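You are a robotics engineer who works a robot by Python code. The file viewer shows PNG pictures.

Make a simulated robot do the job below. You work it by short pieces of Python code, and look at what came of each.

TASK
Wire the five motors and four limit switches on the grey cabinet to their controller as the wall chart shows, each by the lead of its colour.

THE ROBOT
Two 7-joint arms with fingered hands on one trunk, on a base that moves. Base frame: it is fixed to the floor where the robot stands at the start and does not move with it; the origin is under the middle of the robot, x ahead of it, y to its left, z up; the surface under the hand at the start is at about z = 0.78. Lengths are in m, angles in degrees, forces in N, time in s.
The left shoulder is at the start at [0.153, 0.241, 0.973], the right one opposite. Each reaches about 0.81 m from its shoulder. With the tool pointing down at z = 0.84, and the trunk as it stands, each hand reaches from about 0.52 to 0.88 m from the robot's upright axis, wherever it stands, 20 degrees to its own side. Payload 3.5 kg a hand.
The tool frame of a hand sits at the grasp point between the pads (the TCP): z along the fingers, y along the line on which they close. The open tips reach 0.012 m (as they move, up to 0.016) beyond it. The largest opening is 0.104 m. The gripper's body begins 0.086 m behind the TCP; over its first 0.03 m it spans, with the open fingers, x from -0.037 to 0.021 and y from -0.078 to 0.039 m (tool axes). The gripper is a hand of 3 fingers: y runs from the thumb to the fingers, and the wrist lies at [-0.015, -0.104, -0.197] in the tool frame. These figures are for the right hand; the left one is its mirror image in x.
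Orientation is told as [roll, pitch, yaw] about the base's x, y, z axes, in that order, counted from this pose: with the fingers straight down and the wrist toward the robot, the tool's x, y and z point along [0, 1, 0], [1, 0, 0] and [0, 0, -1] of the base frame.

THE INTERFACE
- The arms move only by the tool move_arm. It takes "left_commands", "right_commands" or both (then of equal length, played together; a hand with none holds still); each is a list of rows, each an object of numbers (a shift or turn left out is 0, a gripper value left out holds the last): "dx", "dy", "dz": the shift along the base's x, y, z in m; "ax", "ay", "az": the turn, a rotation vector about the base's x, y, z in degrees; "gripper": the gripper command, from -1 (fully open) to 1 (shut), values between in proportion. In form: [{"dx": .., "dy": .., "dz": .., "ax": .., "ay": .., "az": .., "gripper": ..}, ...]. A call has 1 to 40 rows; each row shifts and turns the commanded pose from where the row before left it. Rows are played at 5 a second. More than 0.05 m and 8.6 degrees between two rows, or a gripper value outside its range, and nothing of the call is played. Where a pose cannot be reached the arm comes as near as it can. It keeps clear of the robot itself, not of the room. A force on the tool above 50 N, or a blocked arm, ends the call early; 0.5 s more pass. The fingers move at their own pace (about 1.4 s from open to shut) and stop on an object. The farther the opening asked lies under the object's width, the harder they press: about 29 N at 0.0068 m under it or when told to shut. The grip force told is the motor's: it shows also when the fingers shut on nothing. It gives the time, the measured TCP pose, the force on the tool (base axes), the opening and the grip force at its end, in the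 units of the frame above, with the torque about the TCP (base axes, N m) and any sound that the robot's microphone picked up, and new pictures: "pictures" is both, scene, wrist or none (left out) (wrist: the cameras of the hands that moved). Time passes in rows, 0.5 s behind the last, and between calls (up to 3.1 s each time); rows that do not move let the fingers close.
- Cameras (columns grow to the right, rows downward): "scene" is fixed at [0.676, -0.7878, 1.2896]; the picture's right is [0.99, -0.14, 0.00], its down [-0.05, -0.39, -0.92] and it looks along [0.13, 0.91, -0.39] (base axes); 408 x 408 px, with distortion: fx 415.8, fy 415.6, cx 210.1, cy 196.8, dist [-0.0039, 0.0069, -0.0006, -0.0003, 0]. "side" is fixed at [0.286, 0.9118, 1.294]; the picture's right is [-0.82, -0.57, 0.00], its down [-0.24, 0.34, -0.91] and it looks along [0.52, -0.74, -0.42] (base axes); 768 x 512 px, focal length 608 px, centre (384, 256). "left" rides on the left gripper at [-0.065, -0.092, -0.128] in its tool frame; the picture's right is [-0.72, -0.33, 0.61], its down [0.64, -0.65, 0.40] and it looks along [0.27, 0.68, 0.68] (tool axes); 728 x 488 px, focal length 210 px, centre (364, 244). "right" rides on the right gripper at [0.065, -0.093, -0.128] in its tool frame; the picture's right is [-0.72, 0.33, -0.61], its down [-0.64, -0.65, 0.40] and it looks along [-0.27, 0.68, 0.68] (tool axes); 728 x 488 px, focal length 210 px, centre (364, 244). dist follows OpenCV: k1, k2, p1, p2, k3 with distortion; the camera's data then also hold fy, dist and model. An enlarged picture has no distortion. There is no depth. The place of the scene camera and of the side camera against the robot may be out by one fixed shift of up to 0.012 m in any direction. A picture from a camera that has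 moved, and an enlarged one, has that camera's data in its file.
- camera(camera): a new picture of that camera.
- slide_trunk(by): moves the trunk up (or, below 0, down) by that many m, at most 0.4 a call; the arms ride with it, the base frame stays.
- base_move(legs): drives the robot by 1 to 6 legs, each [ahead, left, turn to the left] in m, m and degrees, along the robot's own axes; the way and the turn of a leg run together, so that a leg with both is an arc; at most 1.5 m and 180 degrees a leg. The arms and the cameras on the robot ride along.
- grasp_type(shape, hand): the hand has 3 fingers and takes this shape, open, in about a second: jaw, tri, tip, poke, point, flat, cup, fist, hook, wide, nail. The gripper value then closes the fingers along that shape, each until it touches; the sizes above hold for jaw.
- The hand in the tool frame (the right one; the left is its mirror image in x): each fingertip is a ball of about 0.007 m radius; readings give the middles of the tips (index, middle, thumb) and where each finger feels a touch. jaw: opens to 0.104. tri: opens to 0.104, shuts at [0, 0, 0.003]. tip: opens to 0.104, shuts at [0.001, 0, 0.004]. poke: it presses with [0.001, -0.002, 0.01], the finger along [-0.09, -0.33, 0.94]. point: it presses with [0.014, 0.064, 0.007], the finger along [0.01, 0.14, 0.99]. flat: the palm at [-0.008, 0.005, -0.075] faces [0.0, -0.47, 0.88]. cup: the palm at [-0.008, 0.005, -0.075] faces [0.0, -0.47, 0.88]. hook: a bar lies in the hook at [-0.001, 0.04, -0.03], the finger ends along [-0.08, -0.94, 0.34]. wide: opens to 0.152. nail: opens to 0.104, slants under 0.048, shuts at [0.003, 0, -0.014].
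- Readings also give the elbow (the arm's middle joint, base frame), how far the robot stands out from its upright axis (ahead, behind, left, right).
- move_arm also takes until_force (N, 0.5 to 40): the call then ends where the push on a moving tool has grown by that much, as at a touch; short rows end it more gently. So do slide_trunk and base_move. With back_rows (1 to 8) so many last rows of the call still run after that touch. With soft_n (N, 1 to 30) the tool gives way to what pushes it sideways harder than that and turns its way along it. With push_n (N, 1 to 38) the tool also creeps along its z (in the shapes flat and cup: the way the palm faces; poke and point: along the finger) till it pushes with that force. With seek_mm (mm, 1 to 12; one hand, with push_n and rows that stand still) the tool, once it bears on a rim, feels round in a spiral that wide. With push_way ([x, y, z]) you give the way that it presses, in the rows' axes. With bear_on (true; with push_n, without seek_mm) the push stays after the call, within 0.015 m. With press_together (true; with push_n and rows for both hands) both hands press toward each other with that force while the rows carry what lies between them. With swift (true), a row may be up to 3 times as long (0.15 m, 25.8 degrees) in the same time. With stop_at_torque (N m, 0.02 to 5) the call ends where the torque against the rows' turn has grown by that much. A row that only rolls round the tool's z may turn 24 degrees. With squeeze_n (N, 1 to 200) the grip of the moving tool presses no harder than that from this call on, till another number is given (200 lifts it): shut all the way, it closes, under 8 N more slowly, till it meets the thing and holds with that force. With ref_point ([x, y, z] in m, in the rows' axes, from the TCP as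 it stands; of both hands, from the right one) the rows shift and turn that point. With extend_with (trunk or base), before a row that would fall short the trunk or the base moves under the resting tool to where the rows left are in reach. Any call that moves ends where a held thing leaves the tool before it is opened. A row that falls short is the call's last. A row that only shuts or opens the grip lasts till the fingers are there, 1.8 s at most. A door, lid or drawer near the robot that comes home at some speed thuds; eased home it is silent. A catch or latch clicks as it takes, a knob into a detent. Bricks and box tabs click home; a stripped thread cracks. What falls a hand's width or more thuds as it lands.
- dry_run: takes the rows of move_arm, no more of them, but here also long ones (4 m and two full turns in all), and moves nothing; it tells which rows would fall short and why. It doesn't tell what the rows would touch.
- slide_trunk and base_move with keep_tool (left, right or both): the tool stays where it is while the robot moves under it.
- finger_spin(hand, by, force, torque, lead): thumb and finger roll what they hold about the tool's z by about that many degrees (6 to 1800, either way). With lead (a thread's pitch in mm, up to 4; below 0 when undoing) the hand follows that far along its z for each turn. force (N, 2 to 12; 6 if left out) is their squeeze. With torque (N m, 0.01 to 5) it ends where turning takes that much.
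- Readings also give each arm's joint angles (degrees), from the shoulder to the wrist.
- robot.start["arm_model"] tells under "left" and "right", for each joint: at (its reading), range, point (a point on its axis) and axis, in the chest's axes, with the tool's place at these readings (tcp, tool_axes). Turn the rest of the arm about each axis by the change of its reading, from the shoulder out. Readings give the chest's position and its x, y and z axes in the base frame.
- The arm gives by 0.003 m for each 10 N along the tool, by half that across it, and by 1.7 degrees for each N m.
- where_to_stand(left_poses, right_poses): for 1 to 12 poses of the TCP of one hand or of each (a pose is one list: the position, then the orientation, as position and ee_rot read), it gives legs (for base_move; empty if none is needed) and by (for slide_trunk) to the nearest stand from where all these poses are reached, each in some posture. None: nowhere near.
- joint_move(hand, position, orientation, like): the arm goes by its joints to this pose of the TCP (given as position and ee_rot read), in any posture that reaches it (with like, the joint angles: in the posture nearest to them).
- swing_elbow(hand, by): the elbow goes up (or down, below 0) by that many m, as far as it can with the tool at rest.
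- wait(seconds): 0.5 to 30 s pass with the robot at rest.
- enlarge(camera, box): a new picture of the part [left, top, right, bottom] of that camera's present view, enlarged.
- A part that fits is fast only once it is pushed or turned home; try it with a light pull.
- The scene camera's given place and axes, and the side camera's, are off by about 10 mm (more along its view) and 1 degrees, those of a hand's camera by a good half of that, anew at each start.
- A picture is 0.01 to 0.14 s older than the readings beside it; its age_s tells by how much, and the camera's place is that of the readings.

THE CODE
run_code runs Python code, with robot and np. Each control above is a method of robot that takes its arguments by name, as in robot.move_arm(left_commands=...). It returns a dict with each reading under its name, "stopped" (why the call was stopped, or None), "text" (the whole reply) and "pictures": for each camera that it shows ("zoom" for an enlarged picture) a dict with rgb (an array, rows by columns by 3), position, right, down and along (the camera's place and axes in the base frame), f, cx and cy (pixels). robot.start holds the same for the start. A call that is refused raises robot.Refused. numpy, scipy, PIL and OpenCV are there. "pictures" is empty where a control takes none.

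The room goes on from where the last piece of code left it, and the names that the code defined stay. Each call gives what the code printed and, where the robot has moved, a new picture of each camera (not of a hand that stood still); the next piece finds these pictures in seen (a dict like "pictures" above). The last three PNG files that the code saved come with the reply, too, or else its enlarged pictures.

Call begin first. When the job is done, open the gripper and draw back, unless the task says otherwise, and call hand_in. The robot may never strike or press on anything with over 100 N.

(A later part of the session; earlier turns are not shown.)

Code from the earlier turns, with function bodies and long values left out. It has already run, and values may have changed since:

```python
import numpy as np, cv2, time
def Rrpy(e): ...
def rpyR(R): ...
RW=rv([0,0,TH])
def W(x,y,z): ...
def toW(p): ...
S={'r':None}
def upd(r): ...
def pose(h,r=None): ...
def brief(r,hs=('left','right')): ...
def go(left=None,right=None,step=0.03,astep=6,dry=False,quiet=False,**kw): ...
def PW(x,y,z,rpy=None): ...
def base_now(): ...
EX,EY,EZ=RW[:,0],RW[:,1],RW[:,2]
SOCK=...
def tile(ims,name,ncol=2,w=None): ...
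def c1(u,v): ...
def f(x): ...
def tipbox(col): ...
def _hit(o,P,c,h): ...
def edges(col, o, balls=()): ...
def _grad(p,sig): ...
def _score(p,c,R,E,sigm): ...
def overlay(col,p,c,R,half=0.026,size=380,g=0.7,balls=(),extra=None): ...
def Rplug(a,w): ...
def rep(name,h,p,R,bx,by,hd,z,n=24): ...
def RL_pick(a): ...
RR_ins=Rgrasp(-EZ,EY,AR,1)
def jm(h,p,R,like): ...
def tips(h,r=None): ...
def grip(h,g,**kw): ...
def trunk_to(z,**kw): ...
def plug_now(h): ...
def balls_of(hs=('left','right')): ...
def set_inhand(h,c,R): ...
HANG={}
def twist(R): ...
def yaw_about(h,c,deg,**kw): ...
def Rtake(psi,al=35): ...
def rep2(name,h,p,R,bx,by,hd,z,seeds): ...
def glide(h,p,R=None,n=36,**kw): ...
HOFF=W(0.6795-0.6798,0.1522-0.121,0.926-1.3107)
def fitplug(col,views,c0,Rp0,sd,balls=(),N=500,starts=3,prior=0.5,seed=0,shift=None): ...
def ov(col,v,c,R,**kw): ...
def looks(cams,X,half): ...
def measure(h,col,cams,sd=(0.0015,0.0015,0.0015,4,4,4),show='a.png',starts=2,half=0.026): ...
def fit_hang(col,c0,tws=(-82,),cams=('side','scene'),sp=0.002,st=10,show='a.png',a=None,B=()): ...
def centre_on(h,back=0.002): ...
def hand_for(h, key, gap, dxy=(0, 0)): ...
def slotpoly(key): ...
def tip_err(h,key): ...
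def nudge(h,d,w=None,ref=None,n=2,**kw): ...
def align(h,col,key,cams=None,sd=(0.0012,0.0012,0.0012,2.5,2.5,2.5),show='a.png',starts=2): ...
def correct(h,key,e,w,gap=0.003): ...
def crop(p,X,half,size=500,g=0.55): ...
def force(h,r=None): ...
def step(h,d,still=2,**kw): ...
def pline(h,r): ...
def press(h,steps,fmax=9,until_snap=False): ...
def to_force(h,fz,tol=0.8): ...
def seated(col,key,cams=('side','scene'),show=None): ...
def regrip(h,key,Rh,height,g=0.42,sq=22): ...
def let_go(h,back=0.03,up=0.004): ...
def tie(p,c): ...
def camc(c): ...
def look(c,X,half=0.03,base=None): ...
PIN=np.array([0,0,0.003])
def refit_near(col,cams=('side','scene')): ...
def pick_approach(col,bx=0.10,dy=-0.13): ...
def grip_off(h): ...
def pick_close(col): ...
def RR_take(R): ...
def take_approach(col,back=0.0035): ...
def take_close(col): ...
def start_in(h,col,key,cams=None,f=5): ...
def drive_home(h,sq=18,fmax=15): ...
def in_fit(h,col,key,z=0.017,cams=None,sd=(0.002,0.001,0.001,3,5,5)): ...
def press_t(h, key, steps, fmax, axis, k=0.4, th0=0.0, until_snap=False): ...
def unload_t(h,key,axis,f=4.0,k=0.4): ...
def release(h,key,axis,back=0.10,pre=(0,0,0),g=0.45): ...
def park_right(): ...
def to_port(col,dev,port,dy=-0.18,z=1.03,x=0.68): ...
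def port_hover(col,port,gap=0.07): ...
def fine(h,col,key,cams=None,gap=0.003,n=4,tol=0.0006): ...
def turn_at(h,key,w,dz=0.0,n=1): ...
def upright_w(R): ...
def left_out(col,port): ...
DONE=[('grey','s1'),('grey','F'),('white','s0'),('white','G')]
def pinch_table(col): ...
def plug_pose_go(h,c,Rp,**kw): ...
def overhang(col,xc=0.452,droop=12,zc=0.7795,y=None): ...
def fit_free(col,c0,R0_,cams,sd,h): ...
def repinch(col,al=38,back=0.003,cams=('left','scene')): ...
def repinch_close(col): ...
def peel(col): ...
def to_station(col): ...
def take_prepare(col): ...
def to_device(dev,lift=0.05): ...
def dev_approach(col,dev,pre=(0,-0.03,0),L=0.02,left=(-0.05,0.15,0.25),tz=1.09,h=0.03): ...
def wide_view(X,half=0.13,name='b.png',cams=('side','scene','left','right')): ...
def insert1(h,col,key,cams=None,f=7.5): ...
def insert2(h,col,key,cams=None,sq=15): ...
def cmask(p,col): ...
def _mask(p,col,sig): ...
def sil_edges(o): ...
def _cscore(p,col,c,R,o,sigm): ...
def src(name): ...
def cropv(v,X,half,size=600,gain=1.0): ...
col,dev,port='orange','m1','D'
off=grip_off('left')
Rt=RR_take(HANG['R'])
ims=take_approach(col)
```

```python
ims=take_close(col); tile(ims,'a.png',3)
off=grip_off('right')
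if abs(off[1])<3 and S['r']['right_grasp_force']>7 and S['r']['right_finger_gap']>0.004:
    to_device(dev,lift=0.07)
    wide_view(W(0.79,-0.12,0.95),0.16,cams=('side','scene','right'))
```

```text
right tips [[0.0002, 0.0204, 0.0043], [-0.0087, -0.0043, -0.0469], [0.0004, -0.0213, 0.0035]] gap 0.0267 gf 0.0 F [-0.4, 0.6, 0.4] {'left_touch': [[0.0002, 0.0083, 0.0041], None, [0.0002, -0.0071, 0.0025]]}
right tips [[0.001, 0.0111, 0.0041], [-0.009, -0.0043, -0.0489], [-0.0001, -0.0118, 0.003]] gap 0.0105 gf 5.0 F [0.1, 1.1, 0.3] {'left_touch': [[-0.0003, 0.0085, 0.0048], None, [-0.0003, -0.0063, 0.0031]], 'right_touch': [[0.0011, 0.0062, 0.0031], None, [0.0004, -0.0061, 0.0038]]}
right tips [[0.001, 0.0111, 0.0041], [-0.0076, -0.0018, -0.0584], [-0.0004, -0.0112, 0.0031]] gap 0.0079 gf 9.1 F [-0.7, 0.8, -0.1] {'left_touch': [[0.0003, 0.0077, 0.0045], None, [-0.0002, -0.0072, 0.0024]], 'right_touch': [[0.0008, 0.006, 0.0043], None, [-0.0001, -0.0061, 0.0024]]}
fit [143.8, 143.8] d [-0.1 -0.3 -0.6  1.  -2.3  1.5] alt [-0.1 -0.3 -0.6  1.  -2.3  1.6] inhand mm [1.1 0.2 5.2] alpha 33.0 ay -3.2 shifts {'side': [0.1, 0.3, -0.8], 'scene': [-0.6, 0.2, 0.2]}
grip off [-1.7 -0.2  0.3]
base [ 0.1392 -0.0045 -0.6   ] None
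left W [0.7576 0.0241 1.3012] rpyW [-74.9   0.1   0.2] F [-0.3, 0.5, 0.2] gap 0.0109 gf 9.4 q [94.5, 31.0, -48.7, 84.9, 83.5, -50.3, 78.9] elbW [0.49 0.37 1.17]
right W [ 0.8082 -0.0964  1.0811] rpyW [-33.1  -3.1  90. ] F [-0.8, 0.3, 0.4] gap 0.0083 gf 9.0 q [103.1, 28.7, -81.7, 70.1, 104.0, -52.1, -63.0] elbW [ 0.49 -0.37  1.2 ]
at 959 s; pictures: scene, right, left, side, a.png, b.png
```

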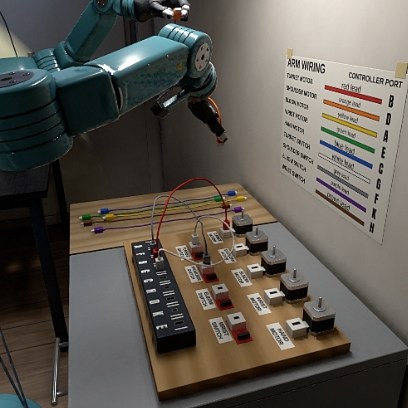

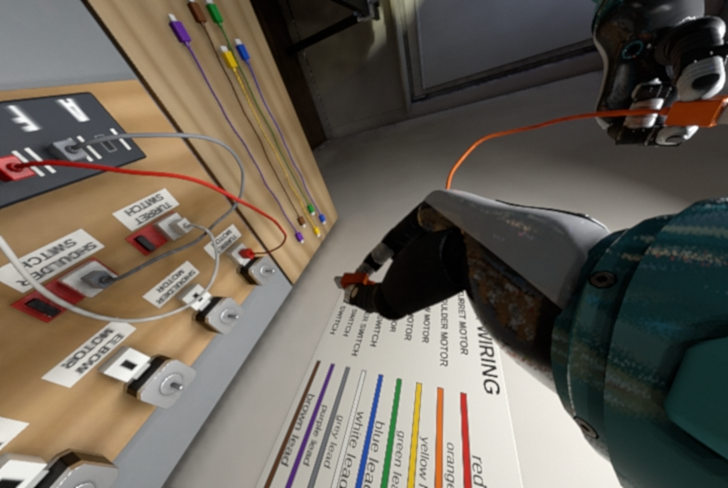

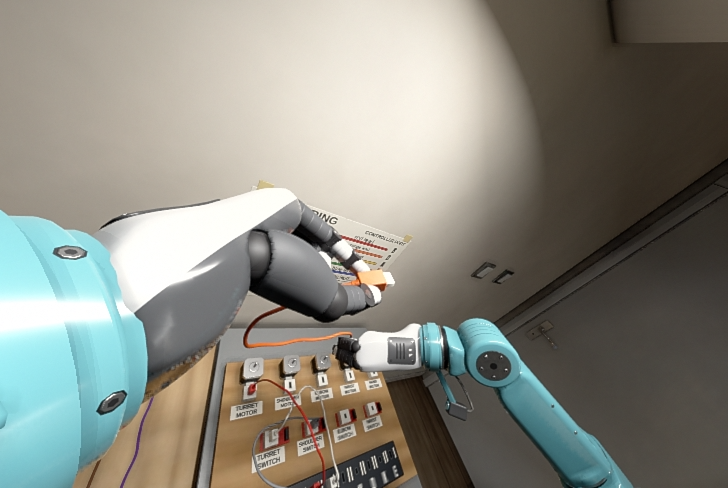

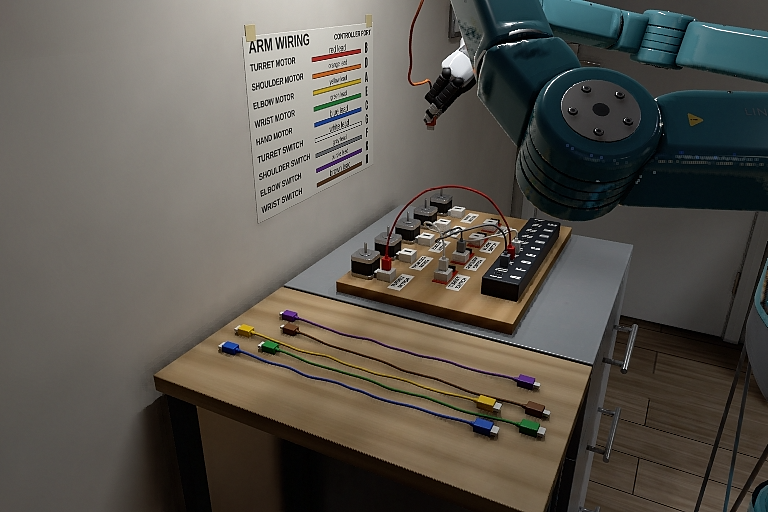

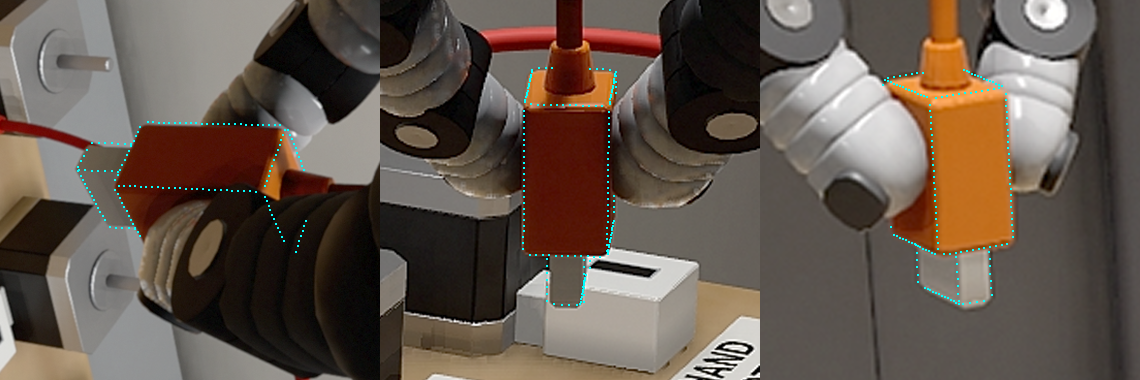

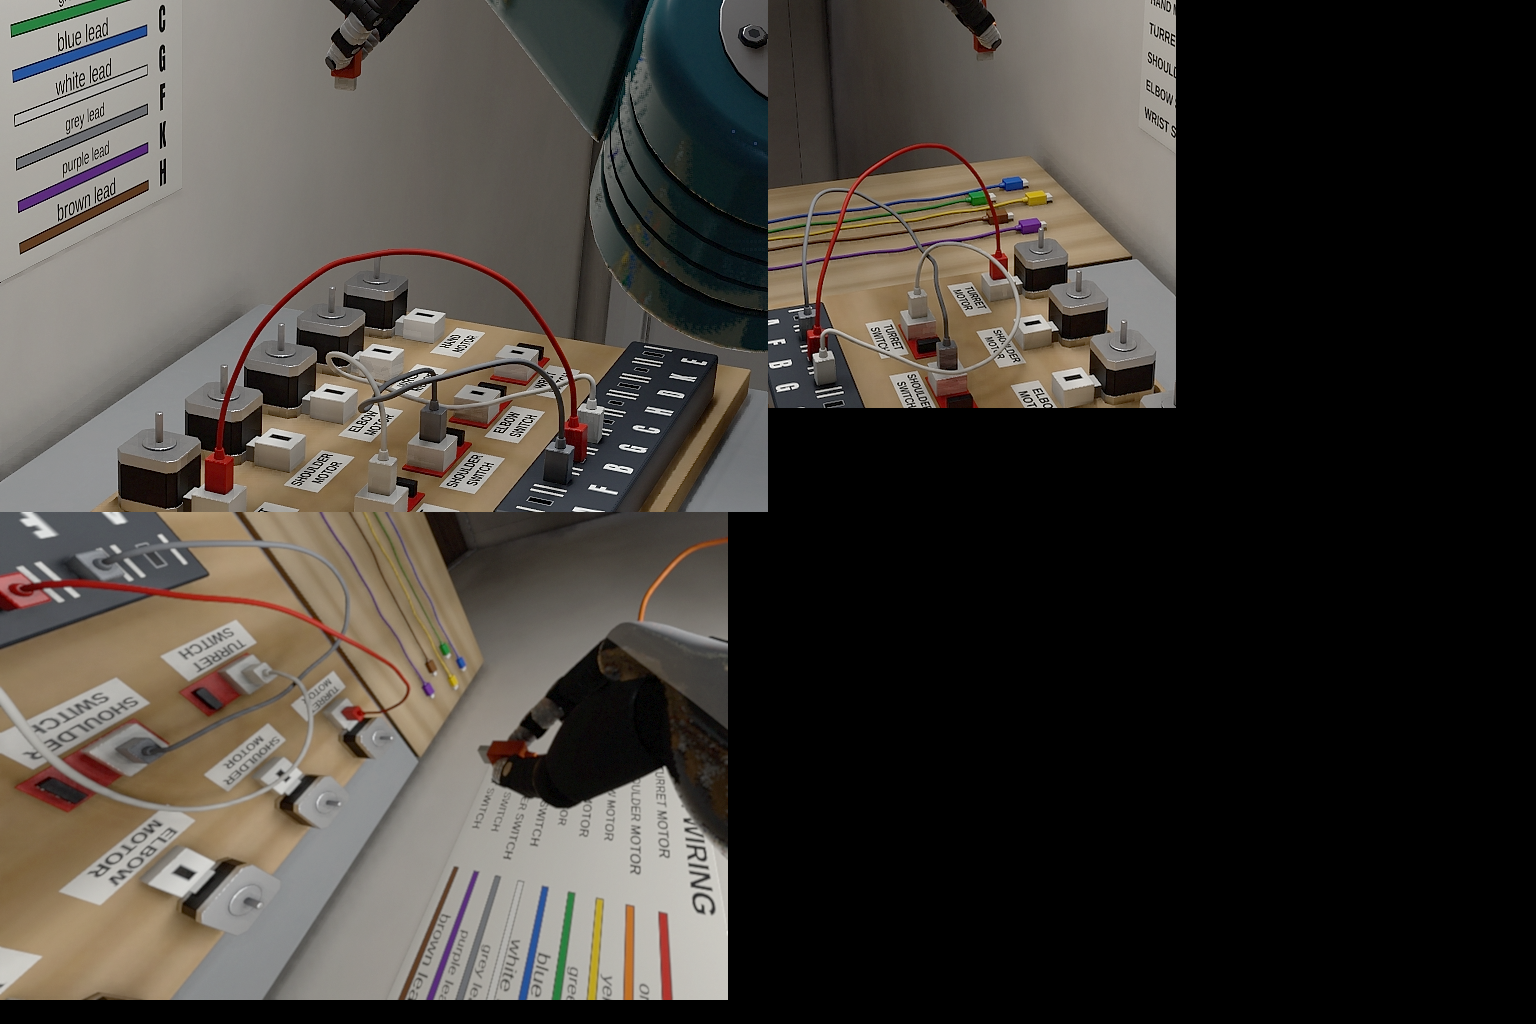

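```python
r=dev_approach(col,dev,pre=(0.004,-0.015,0),L=0.0)
nudge('left',EZ*0.025-EX*0.01,n=3); r=upd(robot.swing_elbow(hand='left',by=0.2)); brief(r)
wide_view(W(0.82,-0.11,0.87),0.08,cams=('side','scene','right'))
```

```text
left W [0.8011 0.0491 1.099 ] rpyW [-70.1  -0.1  -0.1] F [0.1, -0.2, 0.3] gap 0.0111 gf 8.9 q [75.2, 23.6, -26.5, 88.6, 70.3, -61.5, 63.4] elbW [0.51 0.34 0.97]
right W [ 0.8532 -0.118   0.8834] rpyW [-32.5  -3.5  90.7] F [0.2, 0.5, -0.1] gap 0.0083 gf 8.9 q [77.5, 20.0, -42.2, 65.1, 74.6, -65.6, -75.5] elbW [ 0.51 -0.33  0.98]
left W [0.7987 0.0491 1.0707] rpyW [-70.1   0.    0.4] F [0.0, -0.5, 0.0] gap 0.0111 gf 8.8 q [70.9, 24.3, -26.5, 91.0, 69.0, -59.1, 62.9] elbW [0.5  0.35 0.95]
right W [ 0.8468 -0.1005  0.8562] rpyW [-32.8  -2.8  90.2] F [-0.1, -0.5, -0.9] gap 0.0083 gf 8.9 q [74.4, 19.0, -43.7, 67.3, 71.3, -62.3, -73.3] elbW [ 0.51 -0.33  0.96]
left W [0.7898 0.0481 1.096 ] rpyW [-69.7   0.3   0.4] F [0.5, 0.6, -0.1] gap 0.0111 gf 9.5 q [125.0, 43.8, -108.6, 92.7, 124.6, -12.9, 57.2] elbW [0.47 0.42 1.16]
right W [ 0.8467 -0.1007  0.8581] rpyW [-32.9  -2.9  90.2] F [0.7, 0.8, 0.7] gap 0.0083 gf 9.2 q [73.9, 18.7, -43.1, 67.3, 70.9, -62.4, -73.7] elbW [ 0.51 -0.33  0.96]
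at 973 s; pictures: scene, right, left, side, b.png
```

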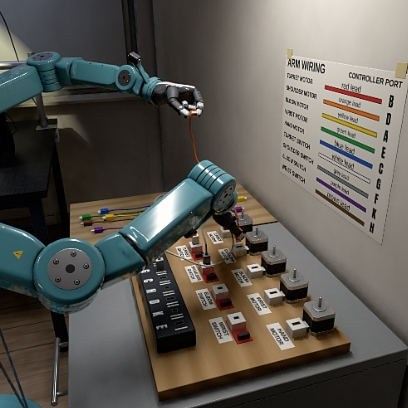

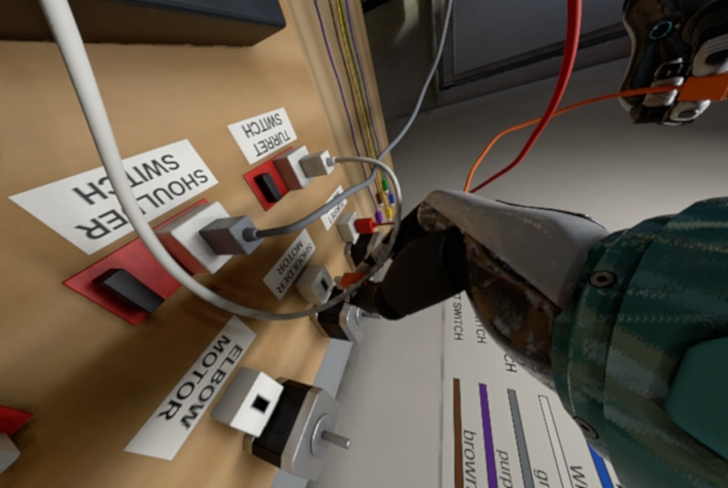

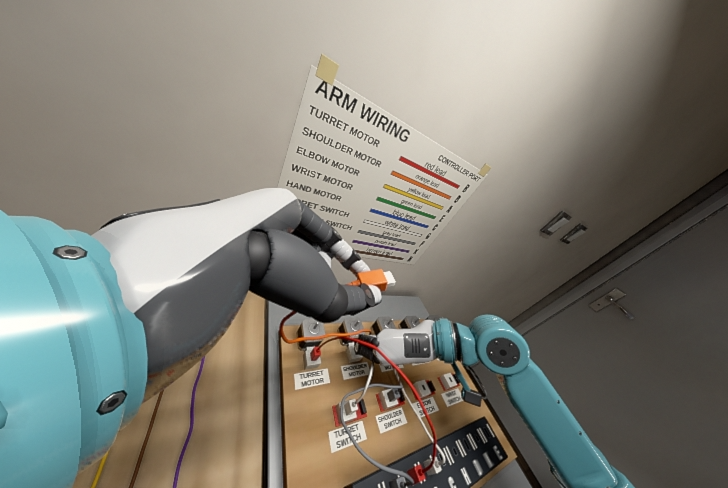

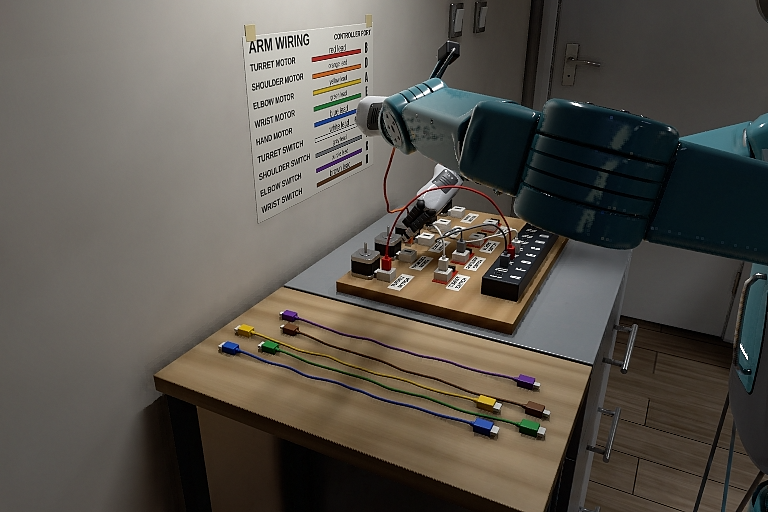

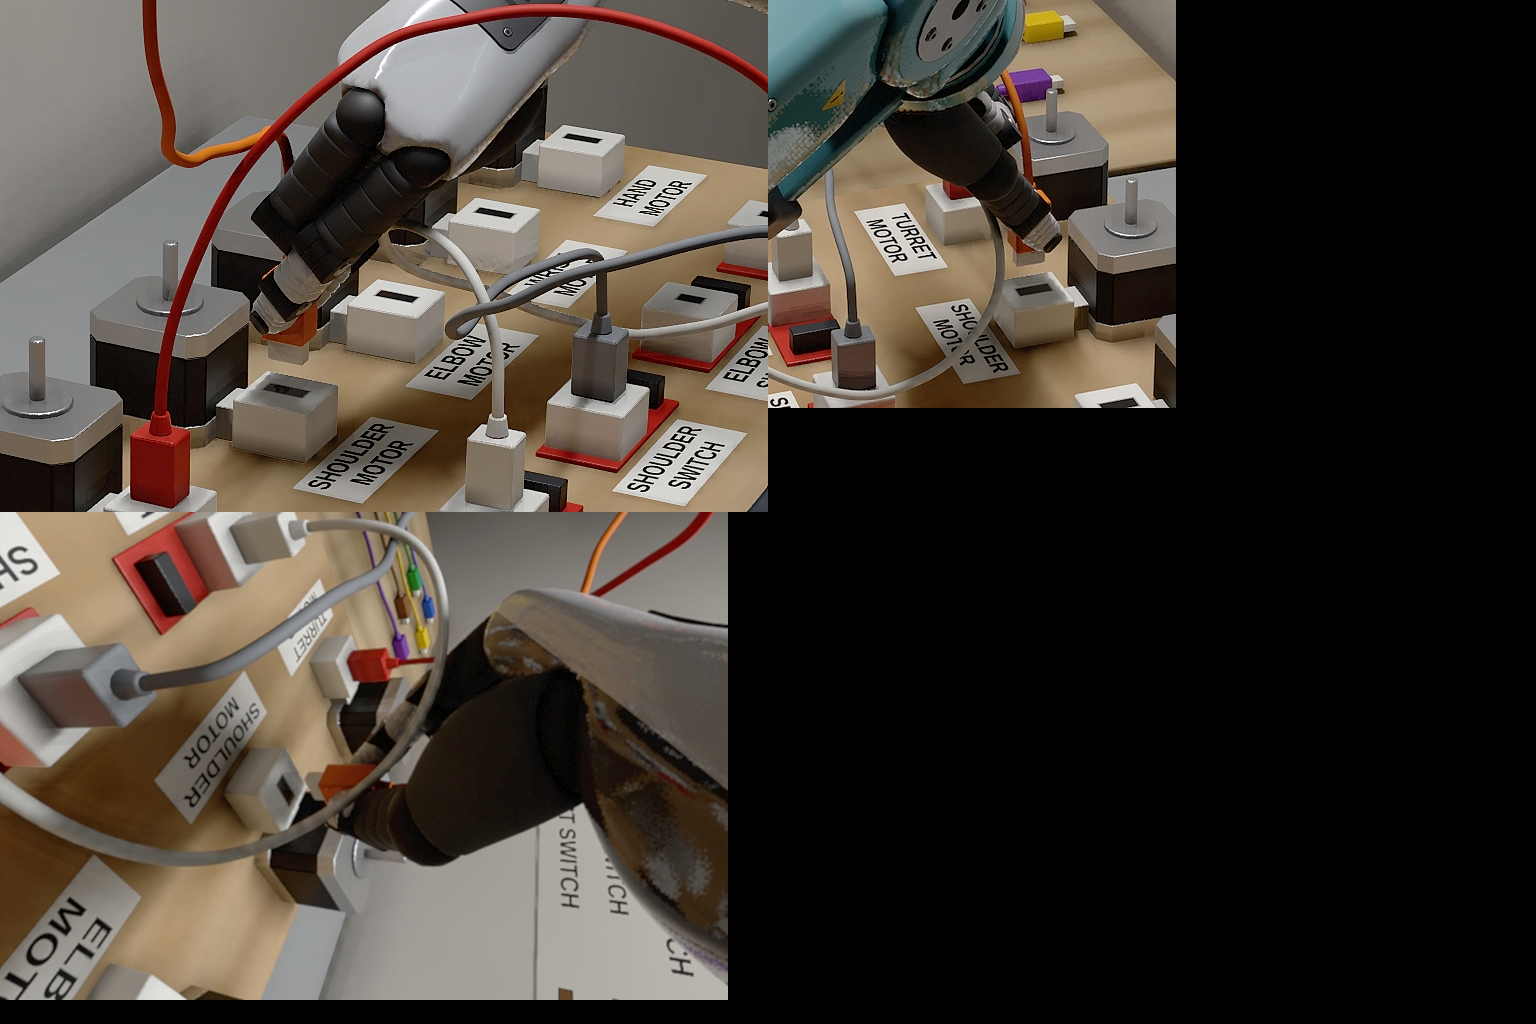

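```python
ims=fine('right',col,dev); 
e=insert1('right',col,dev); tile(ims+S['ims'],'a.png',3)
```

```text
align [135.2, 135.1] d [ 0.7  0.6 -0.4  0.8 -0.5 -1. ] alt [ 0.7  0.6 -0.4  0.7 -0.5 -1. ] {'right': (0.94, [-0.9, 1.6, 0.4])} 
   tip err mm [-1.72  1.89 12.2 ] rot fix [ 0.7 -1.   0.7] inhand [1.6 2.1 5.3] tips [0.001, 0.0111, 0.0041] [0.0013, -0.0114, 0.0035]
align [123.5, 123.4] d [ 0.   0.8  1.7 -0.7 -0.2  0.5] alt [ 0.   0.7  1.7 -0.7 -0.2  0.5] {'right': (0.88, [-0.8, 1.5, 0.5])} 
   tip err mm [0.76 0.42 3.29] rot fix [0.8 0.4 0.1] inhand [1.4 1.9 4.9] tips [0.001, 0.0111, 0.0041] [0.0013, -0.0114, 0.0035]
align [129.6, 129.5] d [ 0.9  1.1  1.2  0.4 -0.5  0.1] alt [ 0.9  1.1  1.2  0.4 -0.5  0.1] {'right': (0.79, [-1.6, 1.8, -0.2])} 
   tip err mm [ 0.19 -1.48  3.46] rot fix [1.3 0.5 0.5] inhand [2.4 2.4 5.5] tips [0.001, 0.0111, 0.0041] [0.0013, -0.0114, 0.0035]
align [123.6, 123.3] d [-0.5  1.3  2.   0.6  0.4  0.1] alt [-0.5  1.3  2.   0.6  0.4  0.1] {'right': (0.78, [-0.8, 1.3, 0.5])} 
   tip err mm [ 0.62 -0.41  2.69] rot fix [0.9 0.6 1.1] inhand [1.3 1.8 4.9] tips [0.001, 0.0111, 0.0041] [0.0013, -0.0114, 0.0035]
  z 0.8459 F [-0.1 -0.1  0.3] gf 9.3 gap 0.0083  
  z 0.8435 F [0.  0.1 2.2] gf 8.9 gap 0.0084  
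  z 0.8432 F [0.7 0.1 3.2] gf 8.7 gap 0.0084  
  z 0.8426 F [-0.  -0.4  4.6] gf 9.1 gap 0.0086  
  z 0.8422 F [0.5 0.3 5.7] gf 9.2 gap 0.0091  
  z 0.8412 F [ 0.1 -0.3  7.2] gf 9.0 gap 0.0091  
  z 0.8407 F [-0.3 -0.4  7.1] gf 8.9 gap 0.0091  
  z 0.8411 F [-0.2 -0.4  8.4] gf 8.9 gap 0.0092  
tip now mm [-0.2  1.  -2.2] centre [-0.3  0.4 16.7] axis [ 0.003  0.031 -1.   ] twist 3.6 [89, 89]
at 984 s; pictures: scene, right, side, a.png
```

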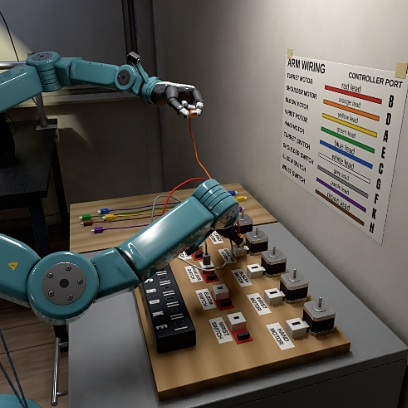

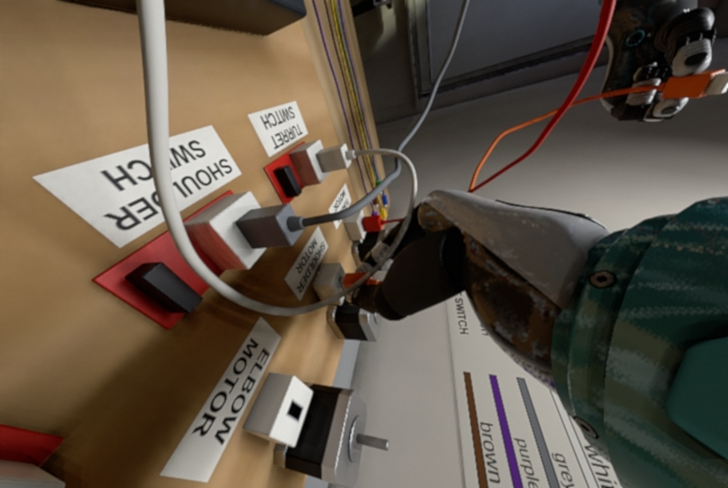

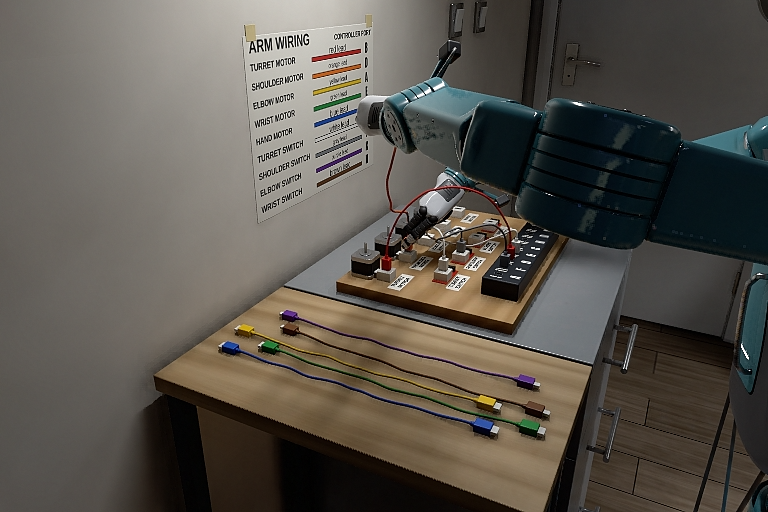

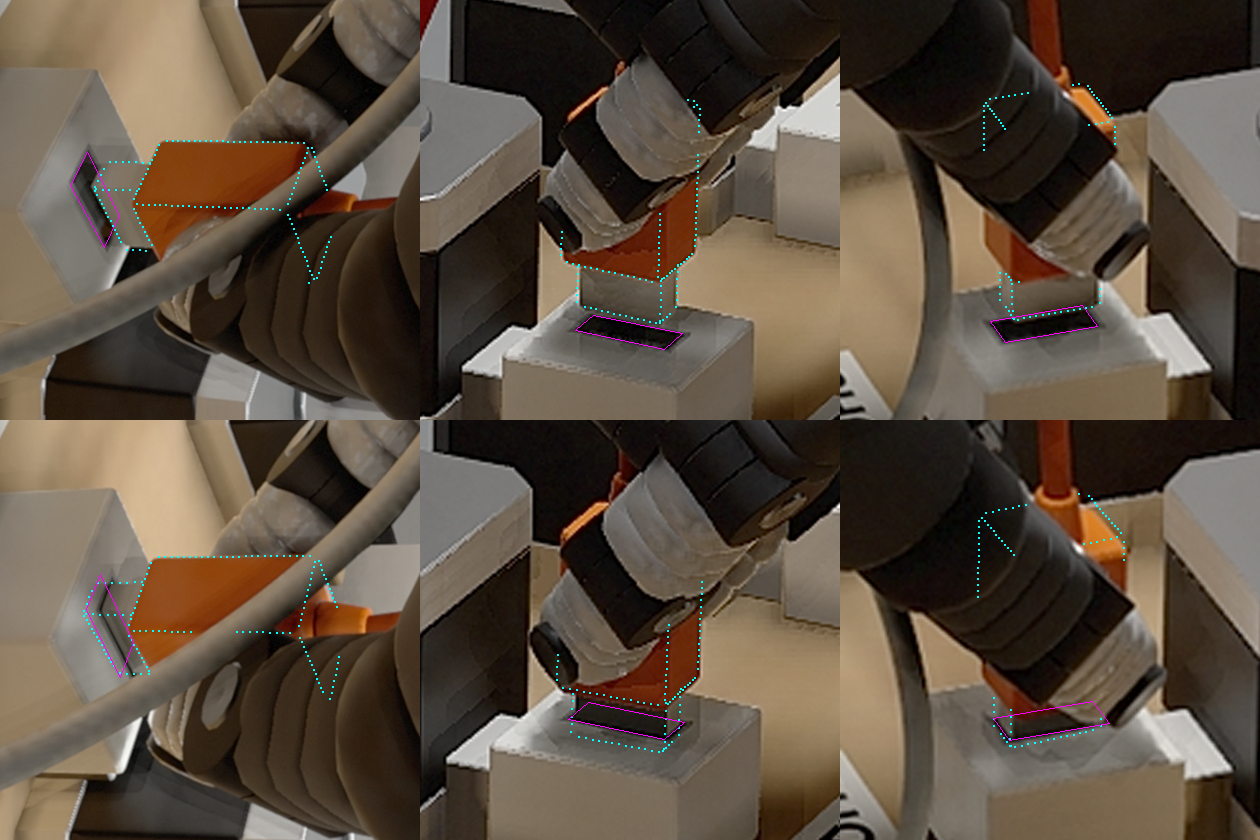

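```python
e=insert2('right',col,dev); tile(S['ims'],'a.png',3)
print(toW(tips('right')[[0,2]]-SOCK[dev])*1e3)
```

```text
right tips [[-0.0003, 0.0124, 0.0038], [-0.008, -0.0024, -0.0587], [-0.0026, -0.0095, 0.0015]] gap 0.0077 gf 14.8 F [-1.3, 0.5, 6.7] {'left_touch': [[0.0001, 0.0073, 0.0038], None, [-0.0001, -0.0065, 0.0034]], 'right_touch': [[0.0004, 0.0079, 0.003], None, [-0.0002, -0.0037, 0.002]]}
  z 0.8407 F [ 0.1  0.8 10.5] gf 14.8 gap 0.0076  
  z 0.8383 F [-0.7  1.  11.1] gf 14.9 gap 0.0077  
  z 0.8381 F [-0.7  0.1 12.5] gf 15.4 gap 0.0077  
  z 0.8381 F [-1.  -0.4 13.6] gf 15.3 gap 0.0082  
  z 0.8354 F [-1.9 -0.2 14.9] gf 15.2 gap 0.0083  
heard []
tip now mm [ 0.4 -0.3 -4. ] centre [-0.7  0.7 14.8] axis [ 0.058 -0.055 -0.997] twist 1.6 [79, 79]
[[ -1.6107  10.0568  10.9148]
 [  1.2303 -10.7143  13.9656]]
at 988 s; pictures: scene, right, side, a.png
```

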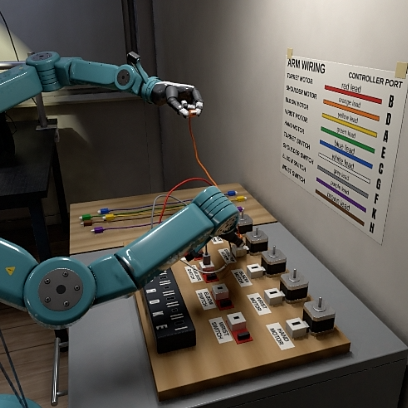

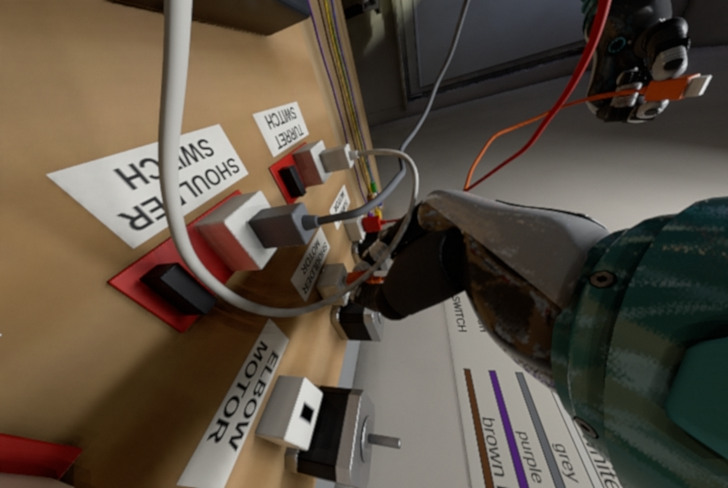

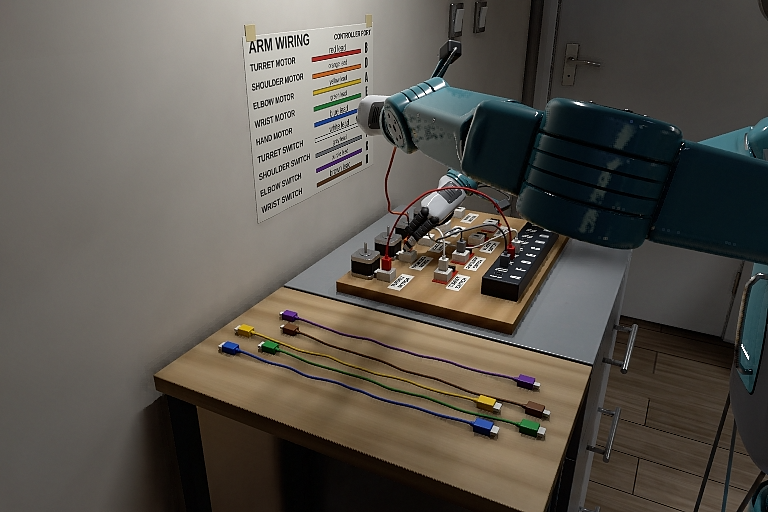

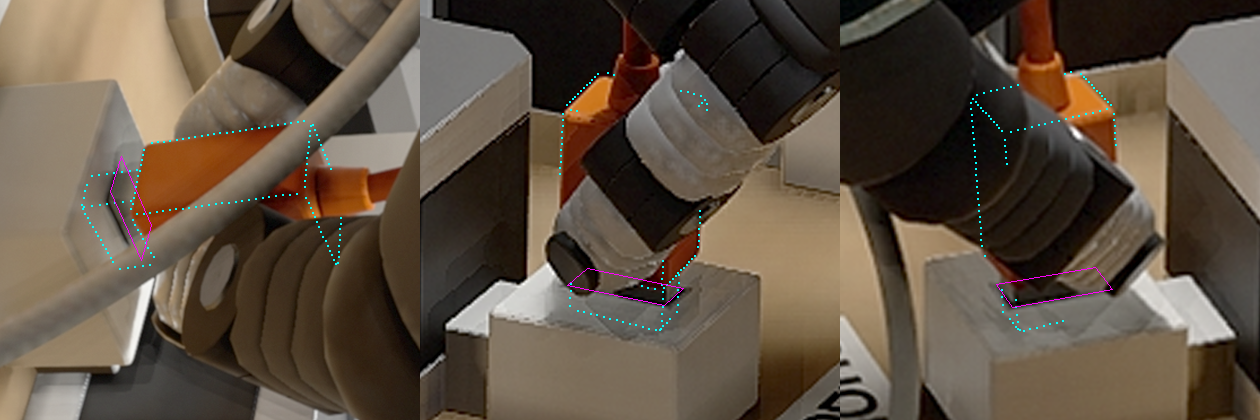

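```python
grip('right',1,squeeze_n=22)
w=EX*2.5+EY*2.8
turn_at('right',dev,w,0,3)
if not S['heard']: press_t('right',dev,[0.0012]*5,18,EX,k=0.4,th0=1.0,until_snap=True)
print(S['heard'],toW(tips('right')[[0,2]]-SOCK[dev])*1e3)
e,c,R=in_fit('right',col,dev,z=0.0115 if S['heard'] else 0.015,sd=(0.002,0.001,0.001,3,3,3)); tile(S['ims'],'a.png',3)
```

```text
right tips [[0.0005, 0.0123, 0.0049], [-0.008, -0.0024, -0.0587], [-0.0042, -0.0074, 0.0011]] gap 0.0067 gf 23.1 F [-3.4, -1.4, 10.3] {'left_touch': [[0.0002, 0.008, 0.0042], None, [-0.0005, -0.0071, 0.002]], 'right_touch': [[0.0006, 0.0087, 0.0034], None, [-0.0029, -0.0032, 0.0019]]}
  z 0.8323 F [-1.8  0.4  8.6] gf 22.0 gap 0.0066 snap 
  z 0.832 F [-2.7 -0.3  9.1] gf 21.7 gap 0.0066  
  z 0.8319 F [-2.1 -0.6  9.2] gf 22.2 gap 0.0065  
['snap'] [[ -1.2181   9.0223   9.5139]
 [  0.8396 -11.4465  10.7036]]
tip now mm [ 0.6 -0.3 -7.4] centre [ 0.8 -0.2 11.5] axis [-0.008 -0.008 -1.   ] twist 0.6 [73, 73]
at 991 s; pictures: scene, right, side, a.png
```

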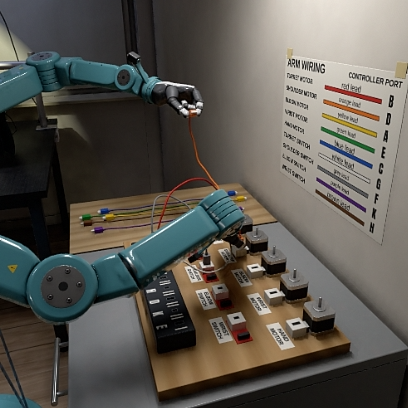

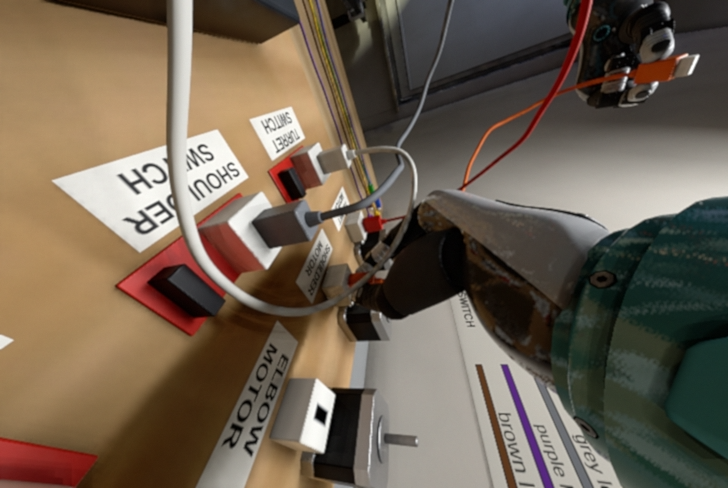

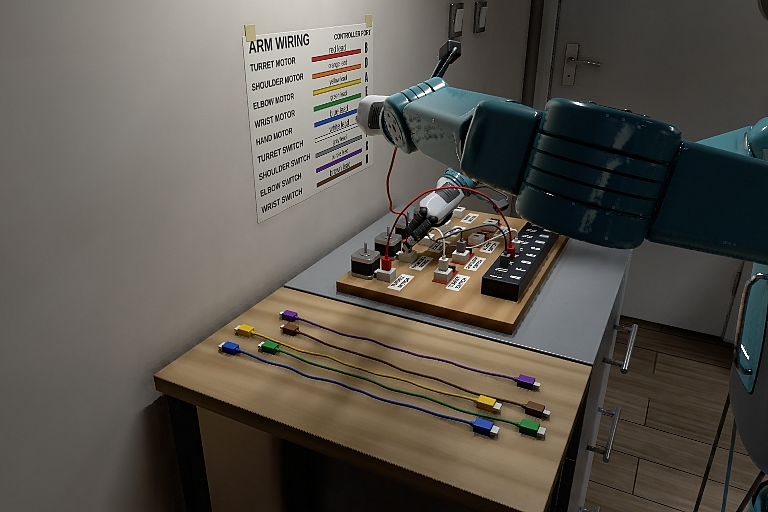

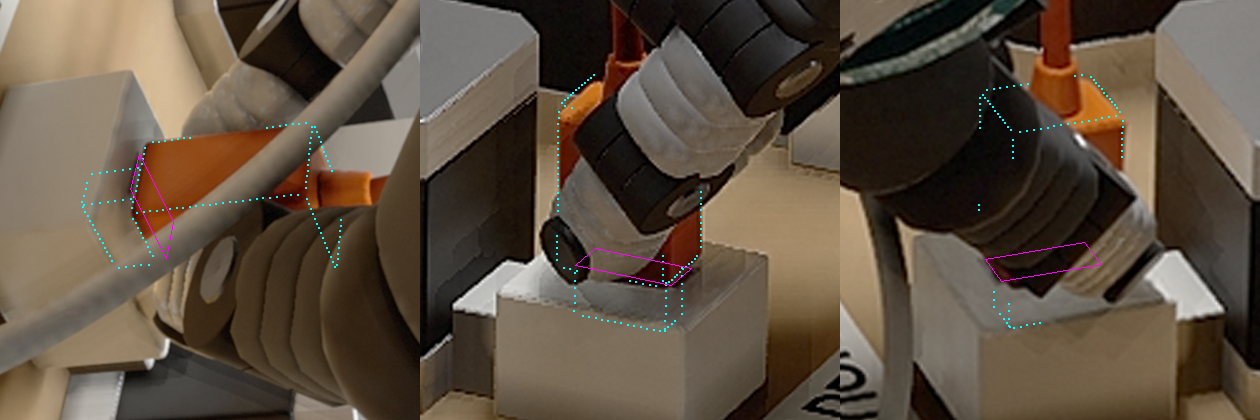

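```python
code='''
def reseat(h,key,Rh=None,height=0.016,f=11.5,sq=19):
    axis,k=(EX,0.35) if h=='right' else (-EX,0.15)
    unload_t(h,key,axis,k=k)
    Rh=Rh if Rh is not None else hand_for(h,key,0)[1]
    grip(h,0.58); nudge(h,EZ*0.004)
    p,R=pose(h); tgt=SOCK[key]+EZ*height-Rh@PIN
    go(**{h:(tgt,Rh)},step=0.005,astep=3,quiet=True)
    es=[]
    for i in range(3):
        step(h,np.zeros(3),0); es.append(tips(h)[[0,2]].mean(0)-SOCK[key]-EZ*height)
    e=np.mean(es,0); print('tips mid err',np.round(toW(e)*1e3,1))
    if np.linalg.norm(e)>0.0012: nudge(h,-e*0.8)
    grip(h,1,squeeze_n=8); grip(h,1,squeeze_n=sq)
    S['th']=0; press_t(h,key,[0.0018]*8,f,axis,k=k)
'''
open('lib33.py','w').write(code); exec(code)
reseat('right',dev)
release('right',dev,EX,back=0.04,pre=(0,-0.02,0.06))
r=nudge('right',EZ*0.06,n=8,until_force=2.5); brief(r)
ims=seated(col,dev); tile(ims,'a.png',2)
wide_view(W(0.76,-0.12,0.93),0.18,cams=('side','scene'))
```

```text
z 0.8324 F [-1.9  0.5  5.8] gf 22.1 gap 0.0061  
  z 0.8327 F [-1.6  0.9  3.9] gf 22.1 gap 0.006  
right tips [[-0.0003, 0.0182, 0.0042], [-0.0089, -0.0039, -0.0495], [0.0, -0.0181, 0.0027]] gap 0.0229 gf 0.1 F [-0.6, 0.4, -0.5] {'left_touch': [[-0.0001, 0.0076, 0.0041], None, [-0.0002, -0.0071, 0.0025]]}
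tips mid err [-0.3 -0.8 -0.4]
right tips [[0.0017, 0.011, 0.0043], [-0.0089, -0.0032, -0.0508], [-0.0005, -0.0107, 0.0032]] gap 0.006 gf 8.3 F [0.4, -0.1, 0.1] {'left_touch': [[0.0001, 0.0066, 0.0047], None, [0.0002, -0.0074, 0.0028]], 'right_touch': [[0.0014, 0.0062, 0.0047], None, [0.0003, -0.0052, 0.0039]]}
right tips [[0.0017, 0.0102, 0.0043], [-0.0089, -0.0026, -0.0566], [-0.0003, -0.0103, 0.0033]] gap 0.0054 gf 19.1 F [0.0, -0.5, 0.4] {'left_touch': [[0.0004, 0.007, 0.004], None, [-0.0003, -0.0067, 0.0032]], 'right_touch': [[0.0015, 0.007, 0.0044], None, [-0.0005, -0.0053, 0.0032]]}
  z 0.8389 F [-0.8 -1.7  3.1] gf 18.8 gap 0.0047  
  z 0.8383 F [-1.3 -1.6  4.5] gf 19.4 gap 0.0047  
  z 0.838 F [-2.1 -2.7  5.5] gf 19.0 gap 0.0047  
  z 0.8372 F [-1.9 -2.4  8.4] gf 18.7 gap 0.0047  
  z 0.8369 F [-2.5 -2.8  9.7] gf 19.1 gap 0.0048  
  z 0.8362 F [-3.3 -2.4 12.6] gf 18.8 gap 0.0048  
  z 0.8367 F [-2.3 -2.   7.4] gf 18.8 gap 0.0048  
  z 0.8377 F [-1.  -2.1  5. ] gf 19.2 gap 0.0048  
right tips [[-0.0001, 0.023, 0.0043], [-0.0088, -0.0024, -0.0486], [0.0005, -0.0221, 0.0033]] gap 0.028 gf 0.1 F [-0.5, 0.0, 0.6] {'left_touch': [[-0.0001, 0.0067, 0.0042], None, [0.0001, -0.0068, 0.0033]]}
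right W [ 0.8259 -0.1232  0.9304] rpyW [-34.   -3.9  91. ] F [-0.2, -0.5, -0.5] gap 0.0281 gf 0.1 q [76.7, 24.3, -39.2, 77.7, 73.4, -70.1, -67.8] elbW [ 0.5  -0.36  0.98]
left W [0.7887 0.0489 1.0976] rpyW [-69.7   0.2   0.5] F [1.4, 0.2, -0.8] gap 0.0108 gf 9.7 q [124.8, 43.8, -108.5, 92.7, 124.5, -12.9, 57.3] elbW [0.47 0.42 1.16]
right W [ 0.8268 -0.1247  0.9916] rpyW [-34.   -3.9  91. ] F [-0.5, -0.5, -0.8] gap 0.0281 gf 0.1 q [84.0, 23.1, -38.1, 75.5, 74.9, -75.6, -65.4] elbW [ 0.52 -0.35  1.01]
seat orange m1 centre-socket mm [ 0.22  0.03 11.18] proud 0.28 rot [-0.8 -3.3  0.8] score 134
at 1014 s; pictures: scene, right, side, a.png, b.png
```

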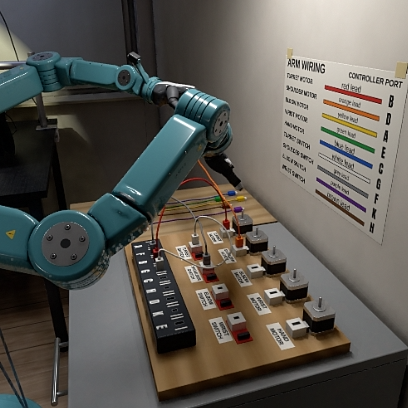

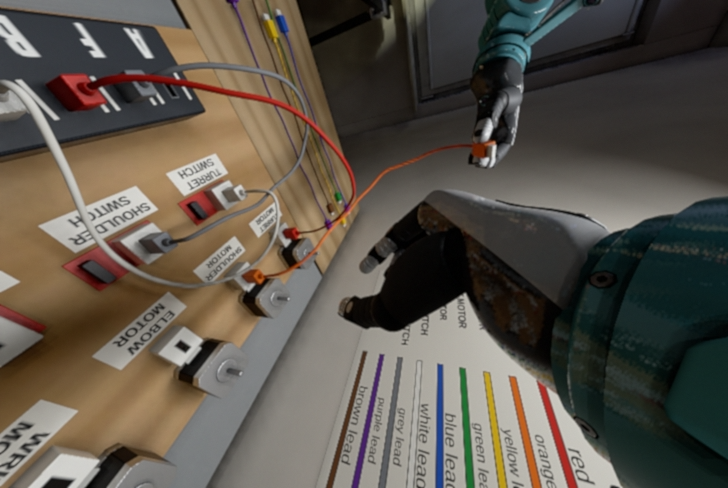

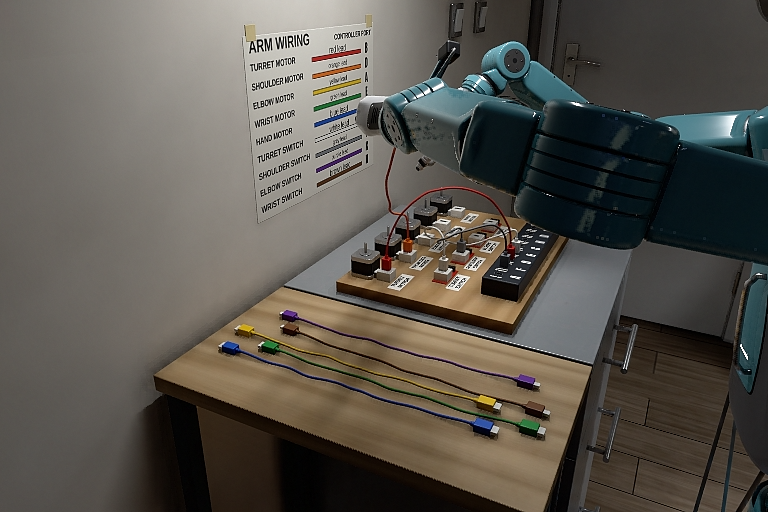

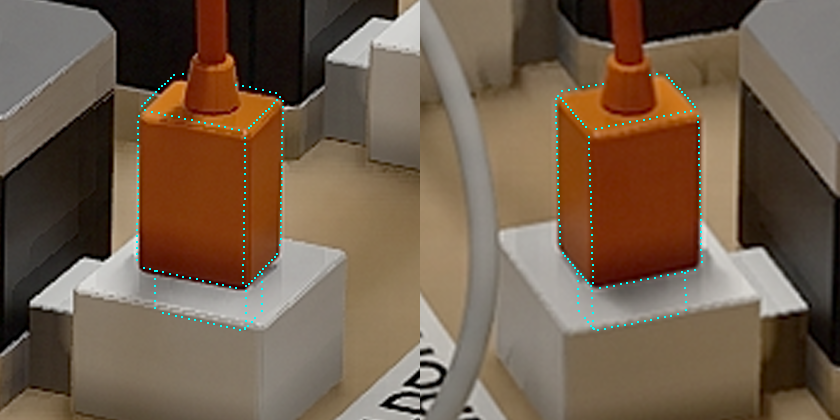

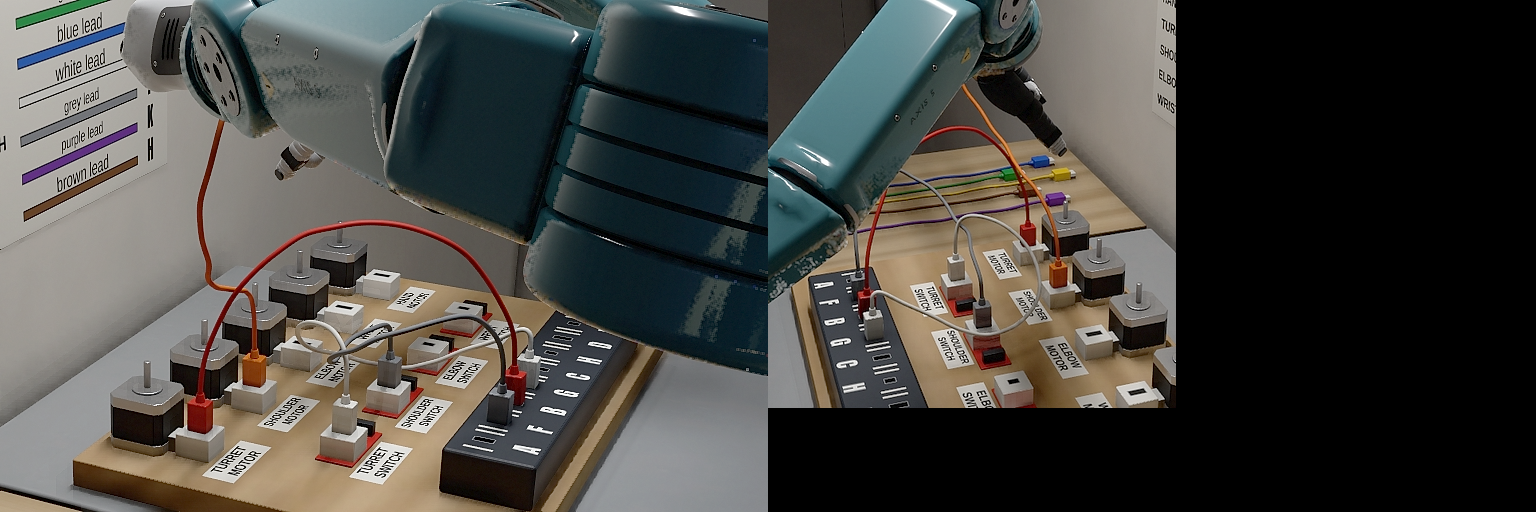

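```python
DONE.append(('orange','m1'))
Rt=RW@Rrpy([-44.7,0,-88.8]); pt=W(0.527,0.313,0.807)
cp=pt+Rt@np.array([-0.065,-0.092,-0.128]); rr=Rt@np.array([-0.72,-0.33,0.61]); dd=Rt@np.array([0.64,-0.65,0.40]); aa=Rt@np.array([0.27,0.68,0.68])
for nm,(u,v) in dict(bench_leg=(379,197),bench_back=(362,170),door=(340,178)).items():
    d=aa+rr*(u-364)/210+dd*(v-244)/210; print(nm,toW(cp-d*cp[2]/d[2]))
c=seen['side']
for u,v in [(700,330),(640,318),(765,345)]:
    d=c['along']+np.array(c['right'])*(u-c['cx'])/c['f']+np.array(c['down'])*(v-c['cy'])/c['f']; print(toW(c['position']-d*c['position'][2]/d[2]))
print({k:v for k,v in S['r'].items() if 'stand' in k or 'out' in k})
```

```text
bench_leg [-0.1348 -1.1117  0.    ]
bench_back [-0.1572 -1.6834  0.    ]
door [ 0.1207 -1.5343  0.    ]
[ 0.2127 -1.5852  0.    ]
[ 0.4388 -1.5783  0.    ]
[-0.0145 -1.5759  0.    ]
{"right joints allow a turn about the tool's z of": [190.0, -70.0], 'stands out': [0.704, 0.24, 0.503, 0.418]}
at 1014 s; pictures: none, as the robot has not moved
```

```python
code='''
def park_right():
    bx,by,_=base_now(); p=toW(pose('right')[0])
    go(right=(W(max(p[0]-0.03,0.55),p[1]-0.05,max(p[2],1.09)),RR_ins),step=0.02,quiet=True,until_force=3)
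    go(right=(W(bx+0.45,by-0.30,1.17),RR_ins),step=0.03,quiet=True)
    go(right=(W(bx+0.33,by-0.34,1.15),RR_ins),step=0.03)
'''
open('lib34.py','w').write(code); exec(code)
park_right()
to_port(col,dev,port,z=1.05)
wide_view(W(0.72,-0.18,0.96),0.2,cams=('side','scene'))
```

```text
right W [ 0.4692 -0.3427  1.1491] rpyW [-35.2  -0.2  90. ] F [0.1, 0.4, 0.7] gap 0.0281 gf 0.0 q [64.5, 76.2, 20.9, 121.7, 129.2, -103.0, -42.5] elbW [ 0.3  -0.54  1.06]
base [ 0.1125 -0.1436 -0.5   ] None
base [ 0.1114 -0.4289 -0.2   ] None
left W [ 0.706  -0.2205  1.0304] rpyW [ 9.9  0.  -0.1] F [-0.4, 0.9, 0.0] gap 0.0104 gf 8.7 q [150.0, 35.2, -124.4, 101.0, 87.8, -67.1, 59.1] elbW [ 0.41 -0.04  1.26]
at 1042 s; pictures: scene, right, left, side, b.png
```

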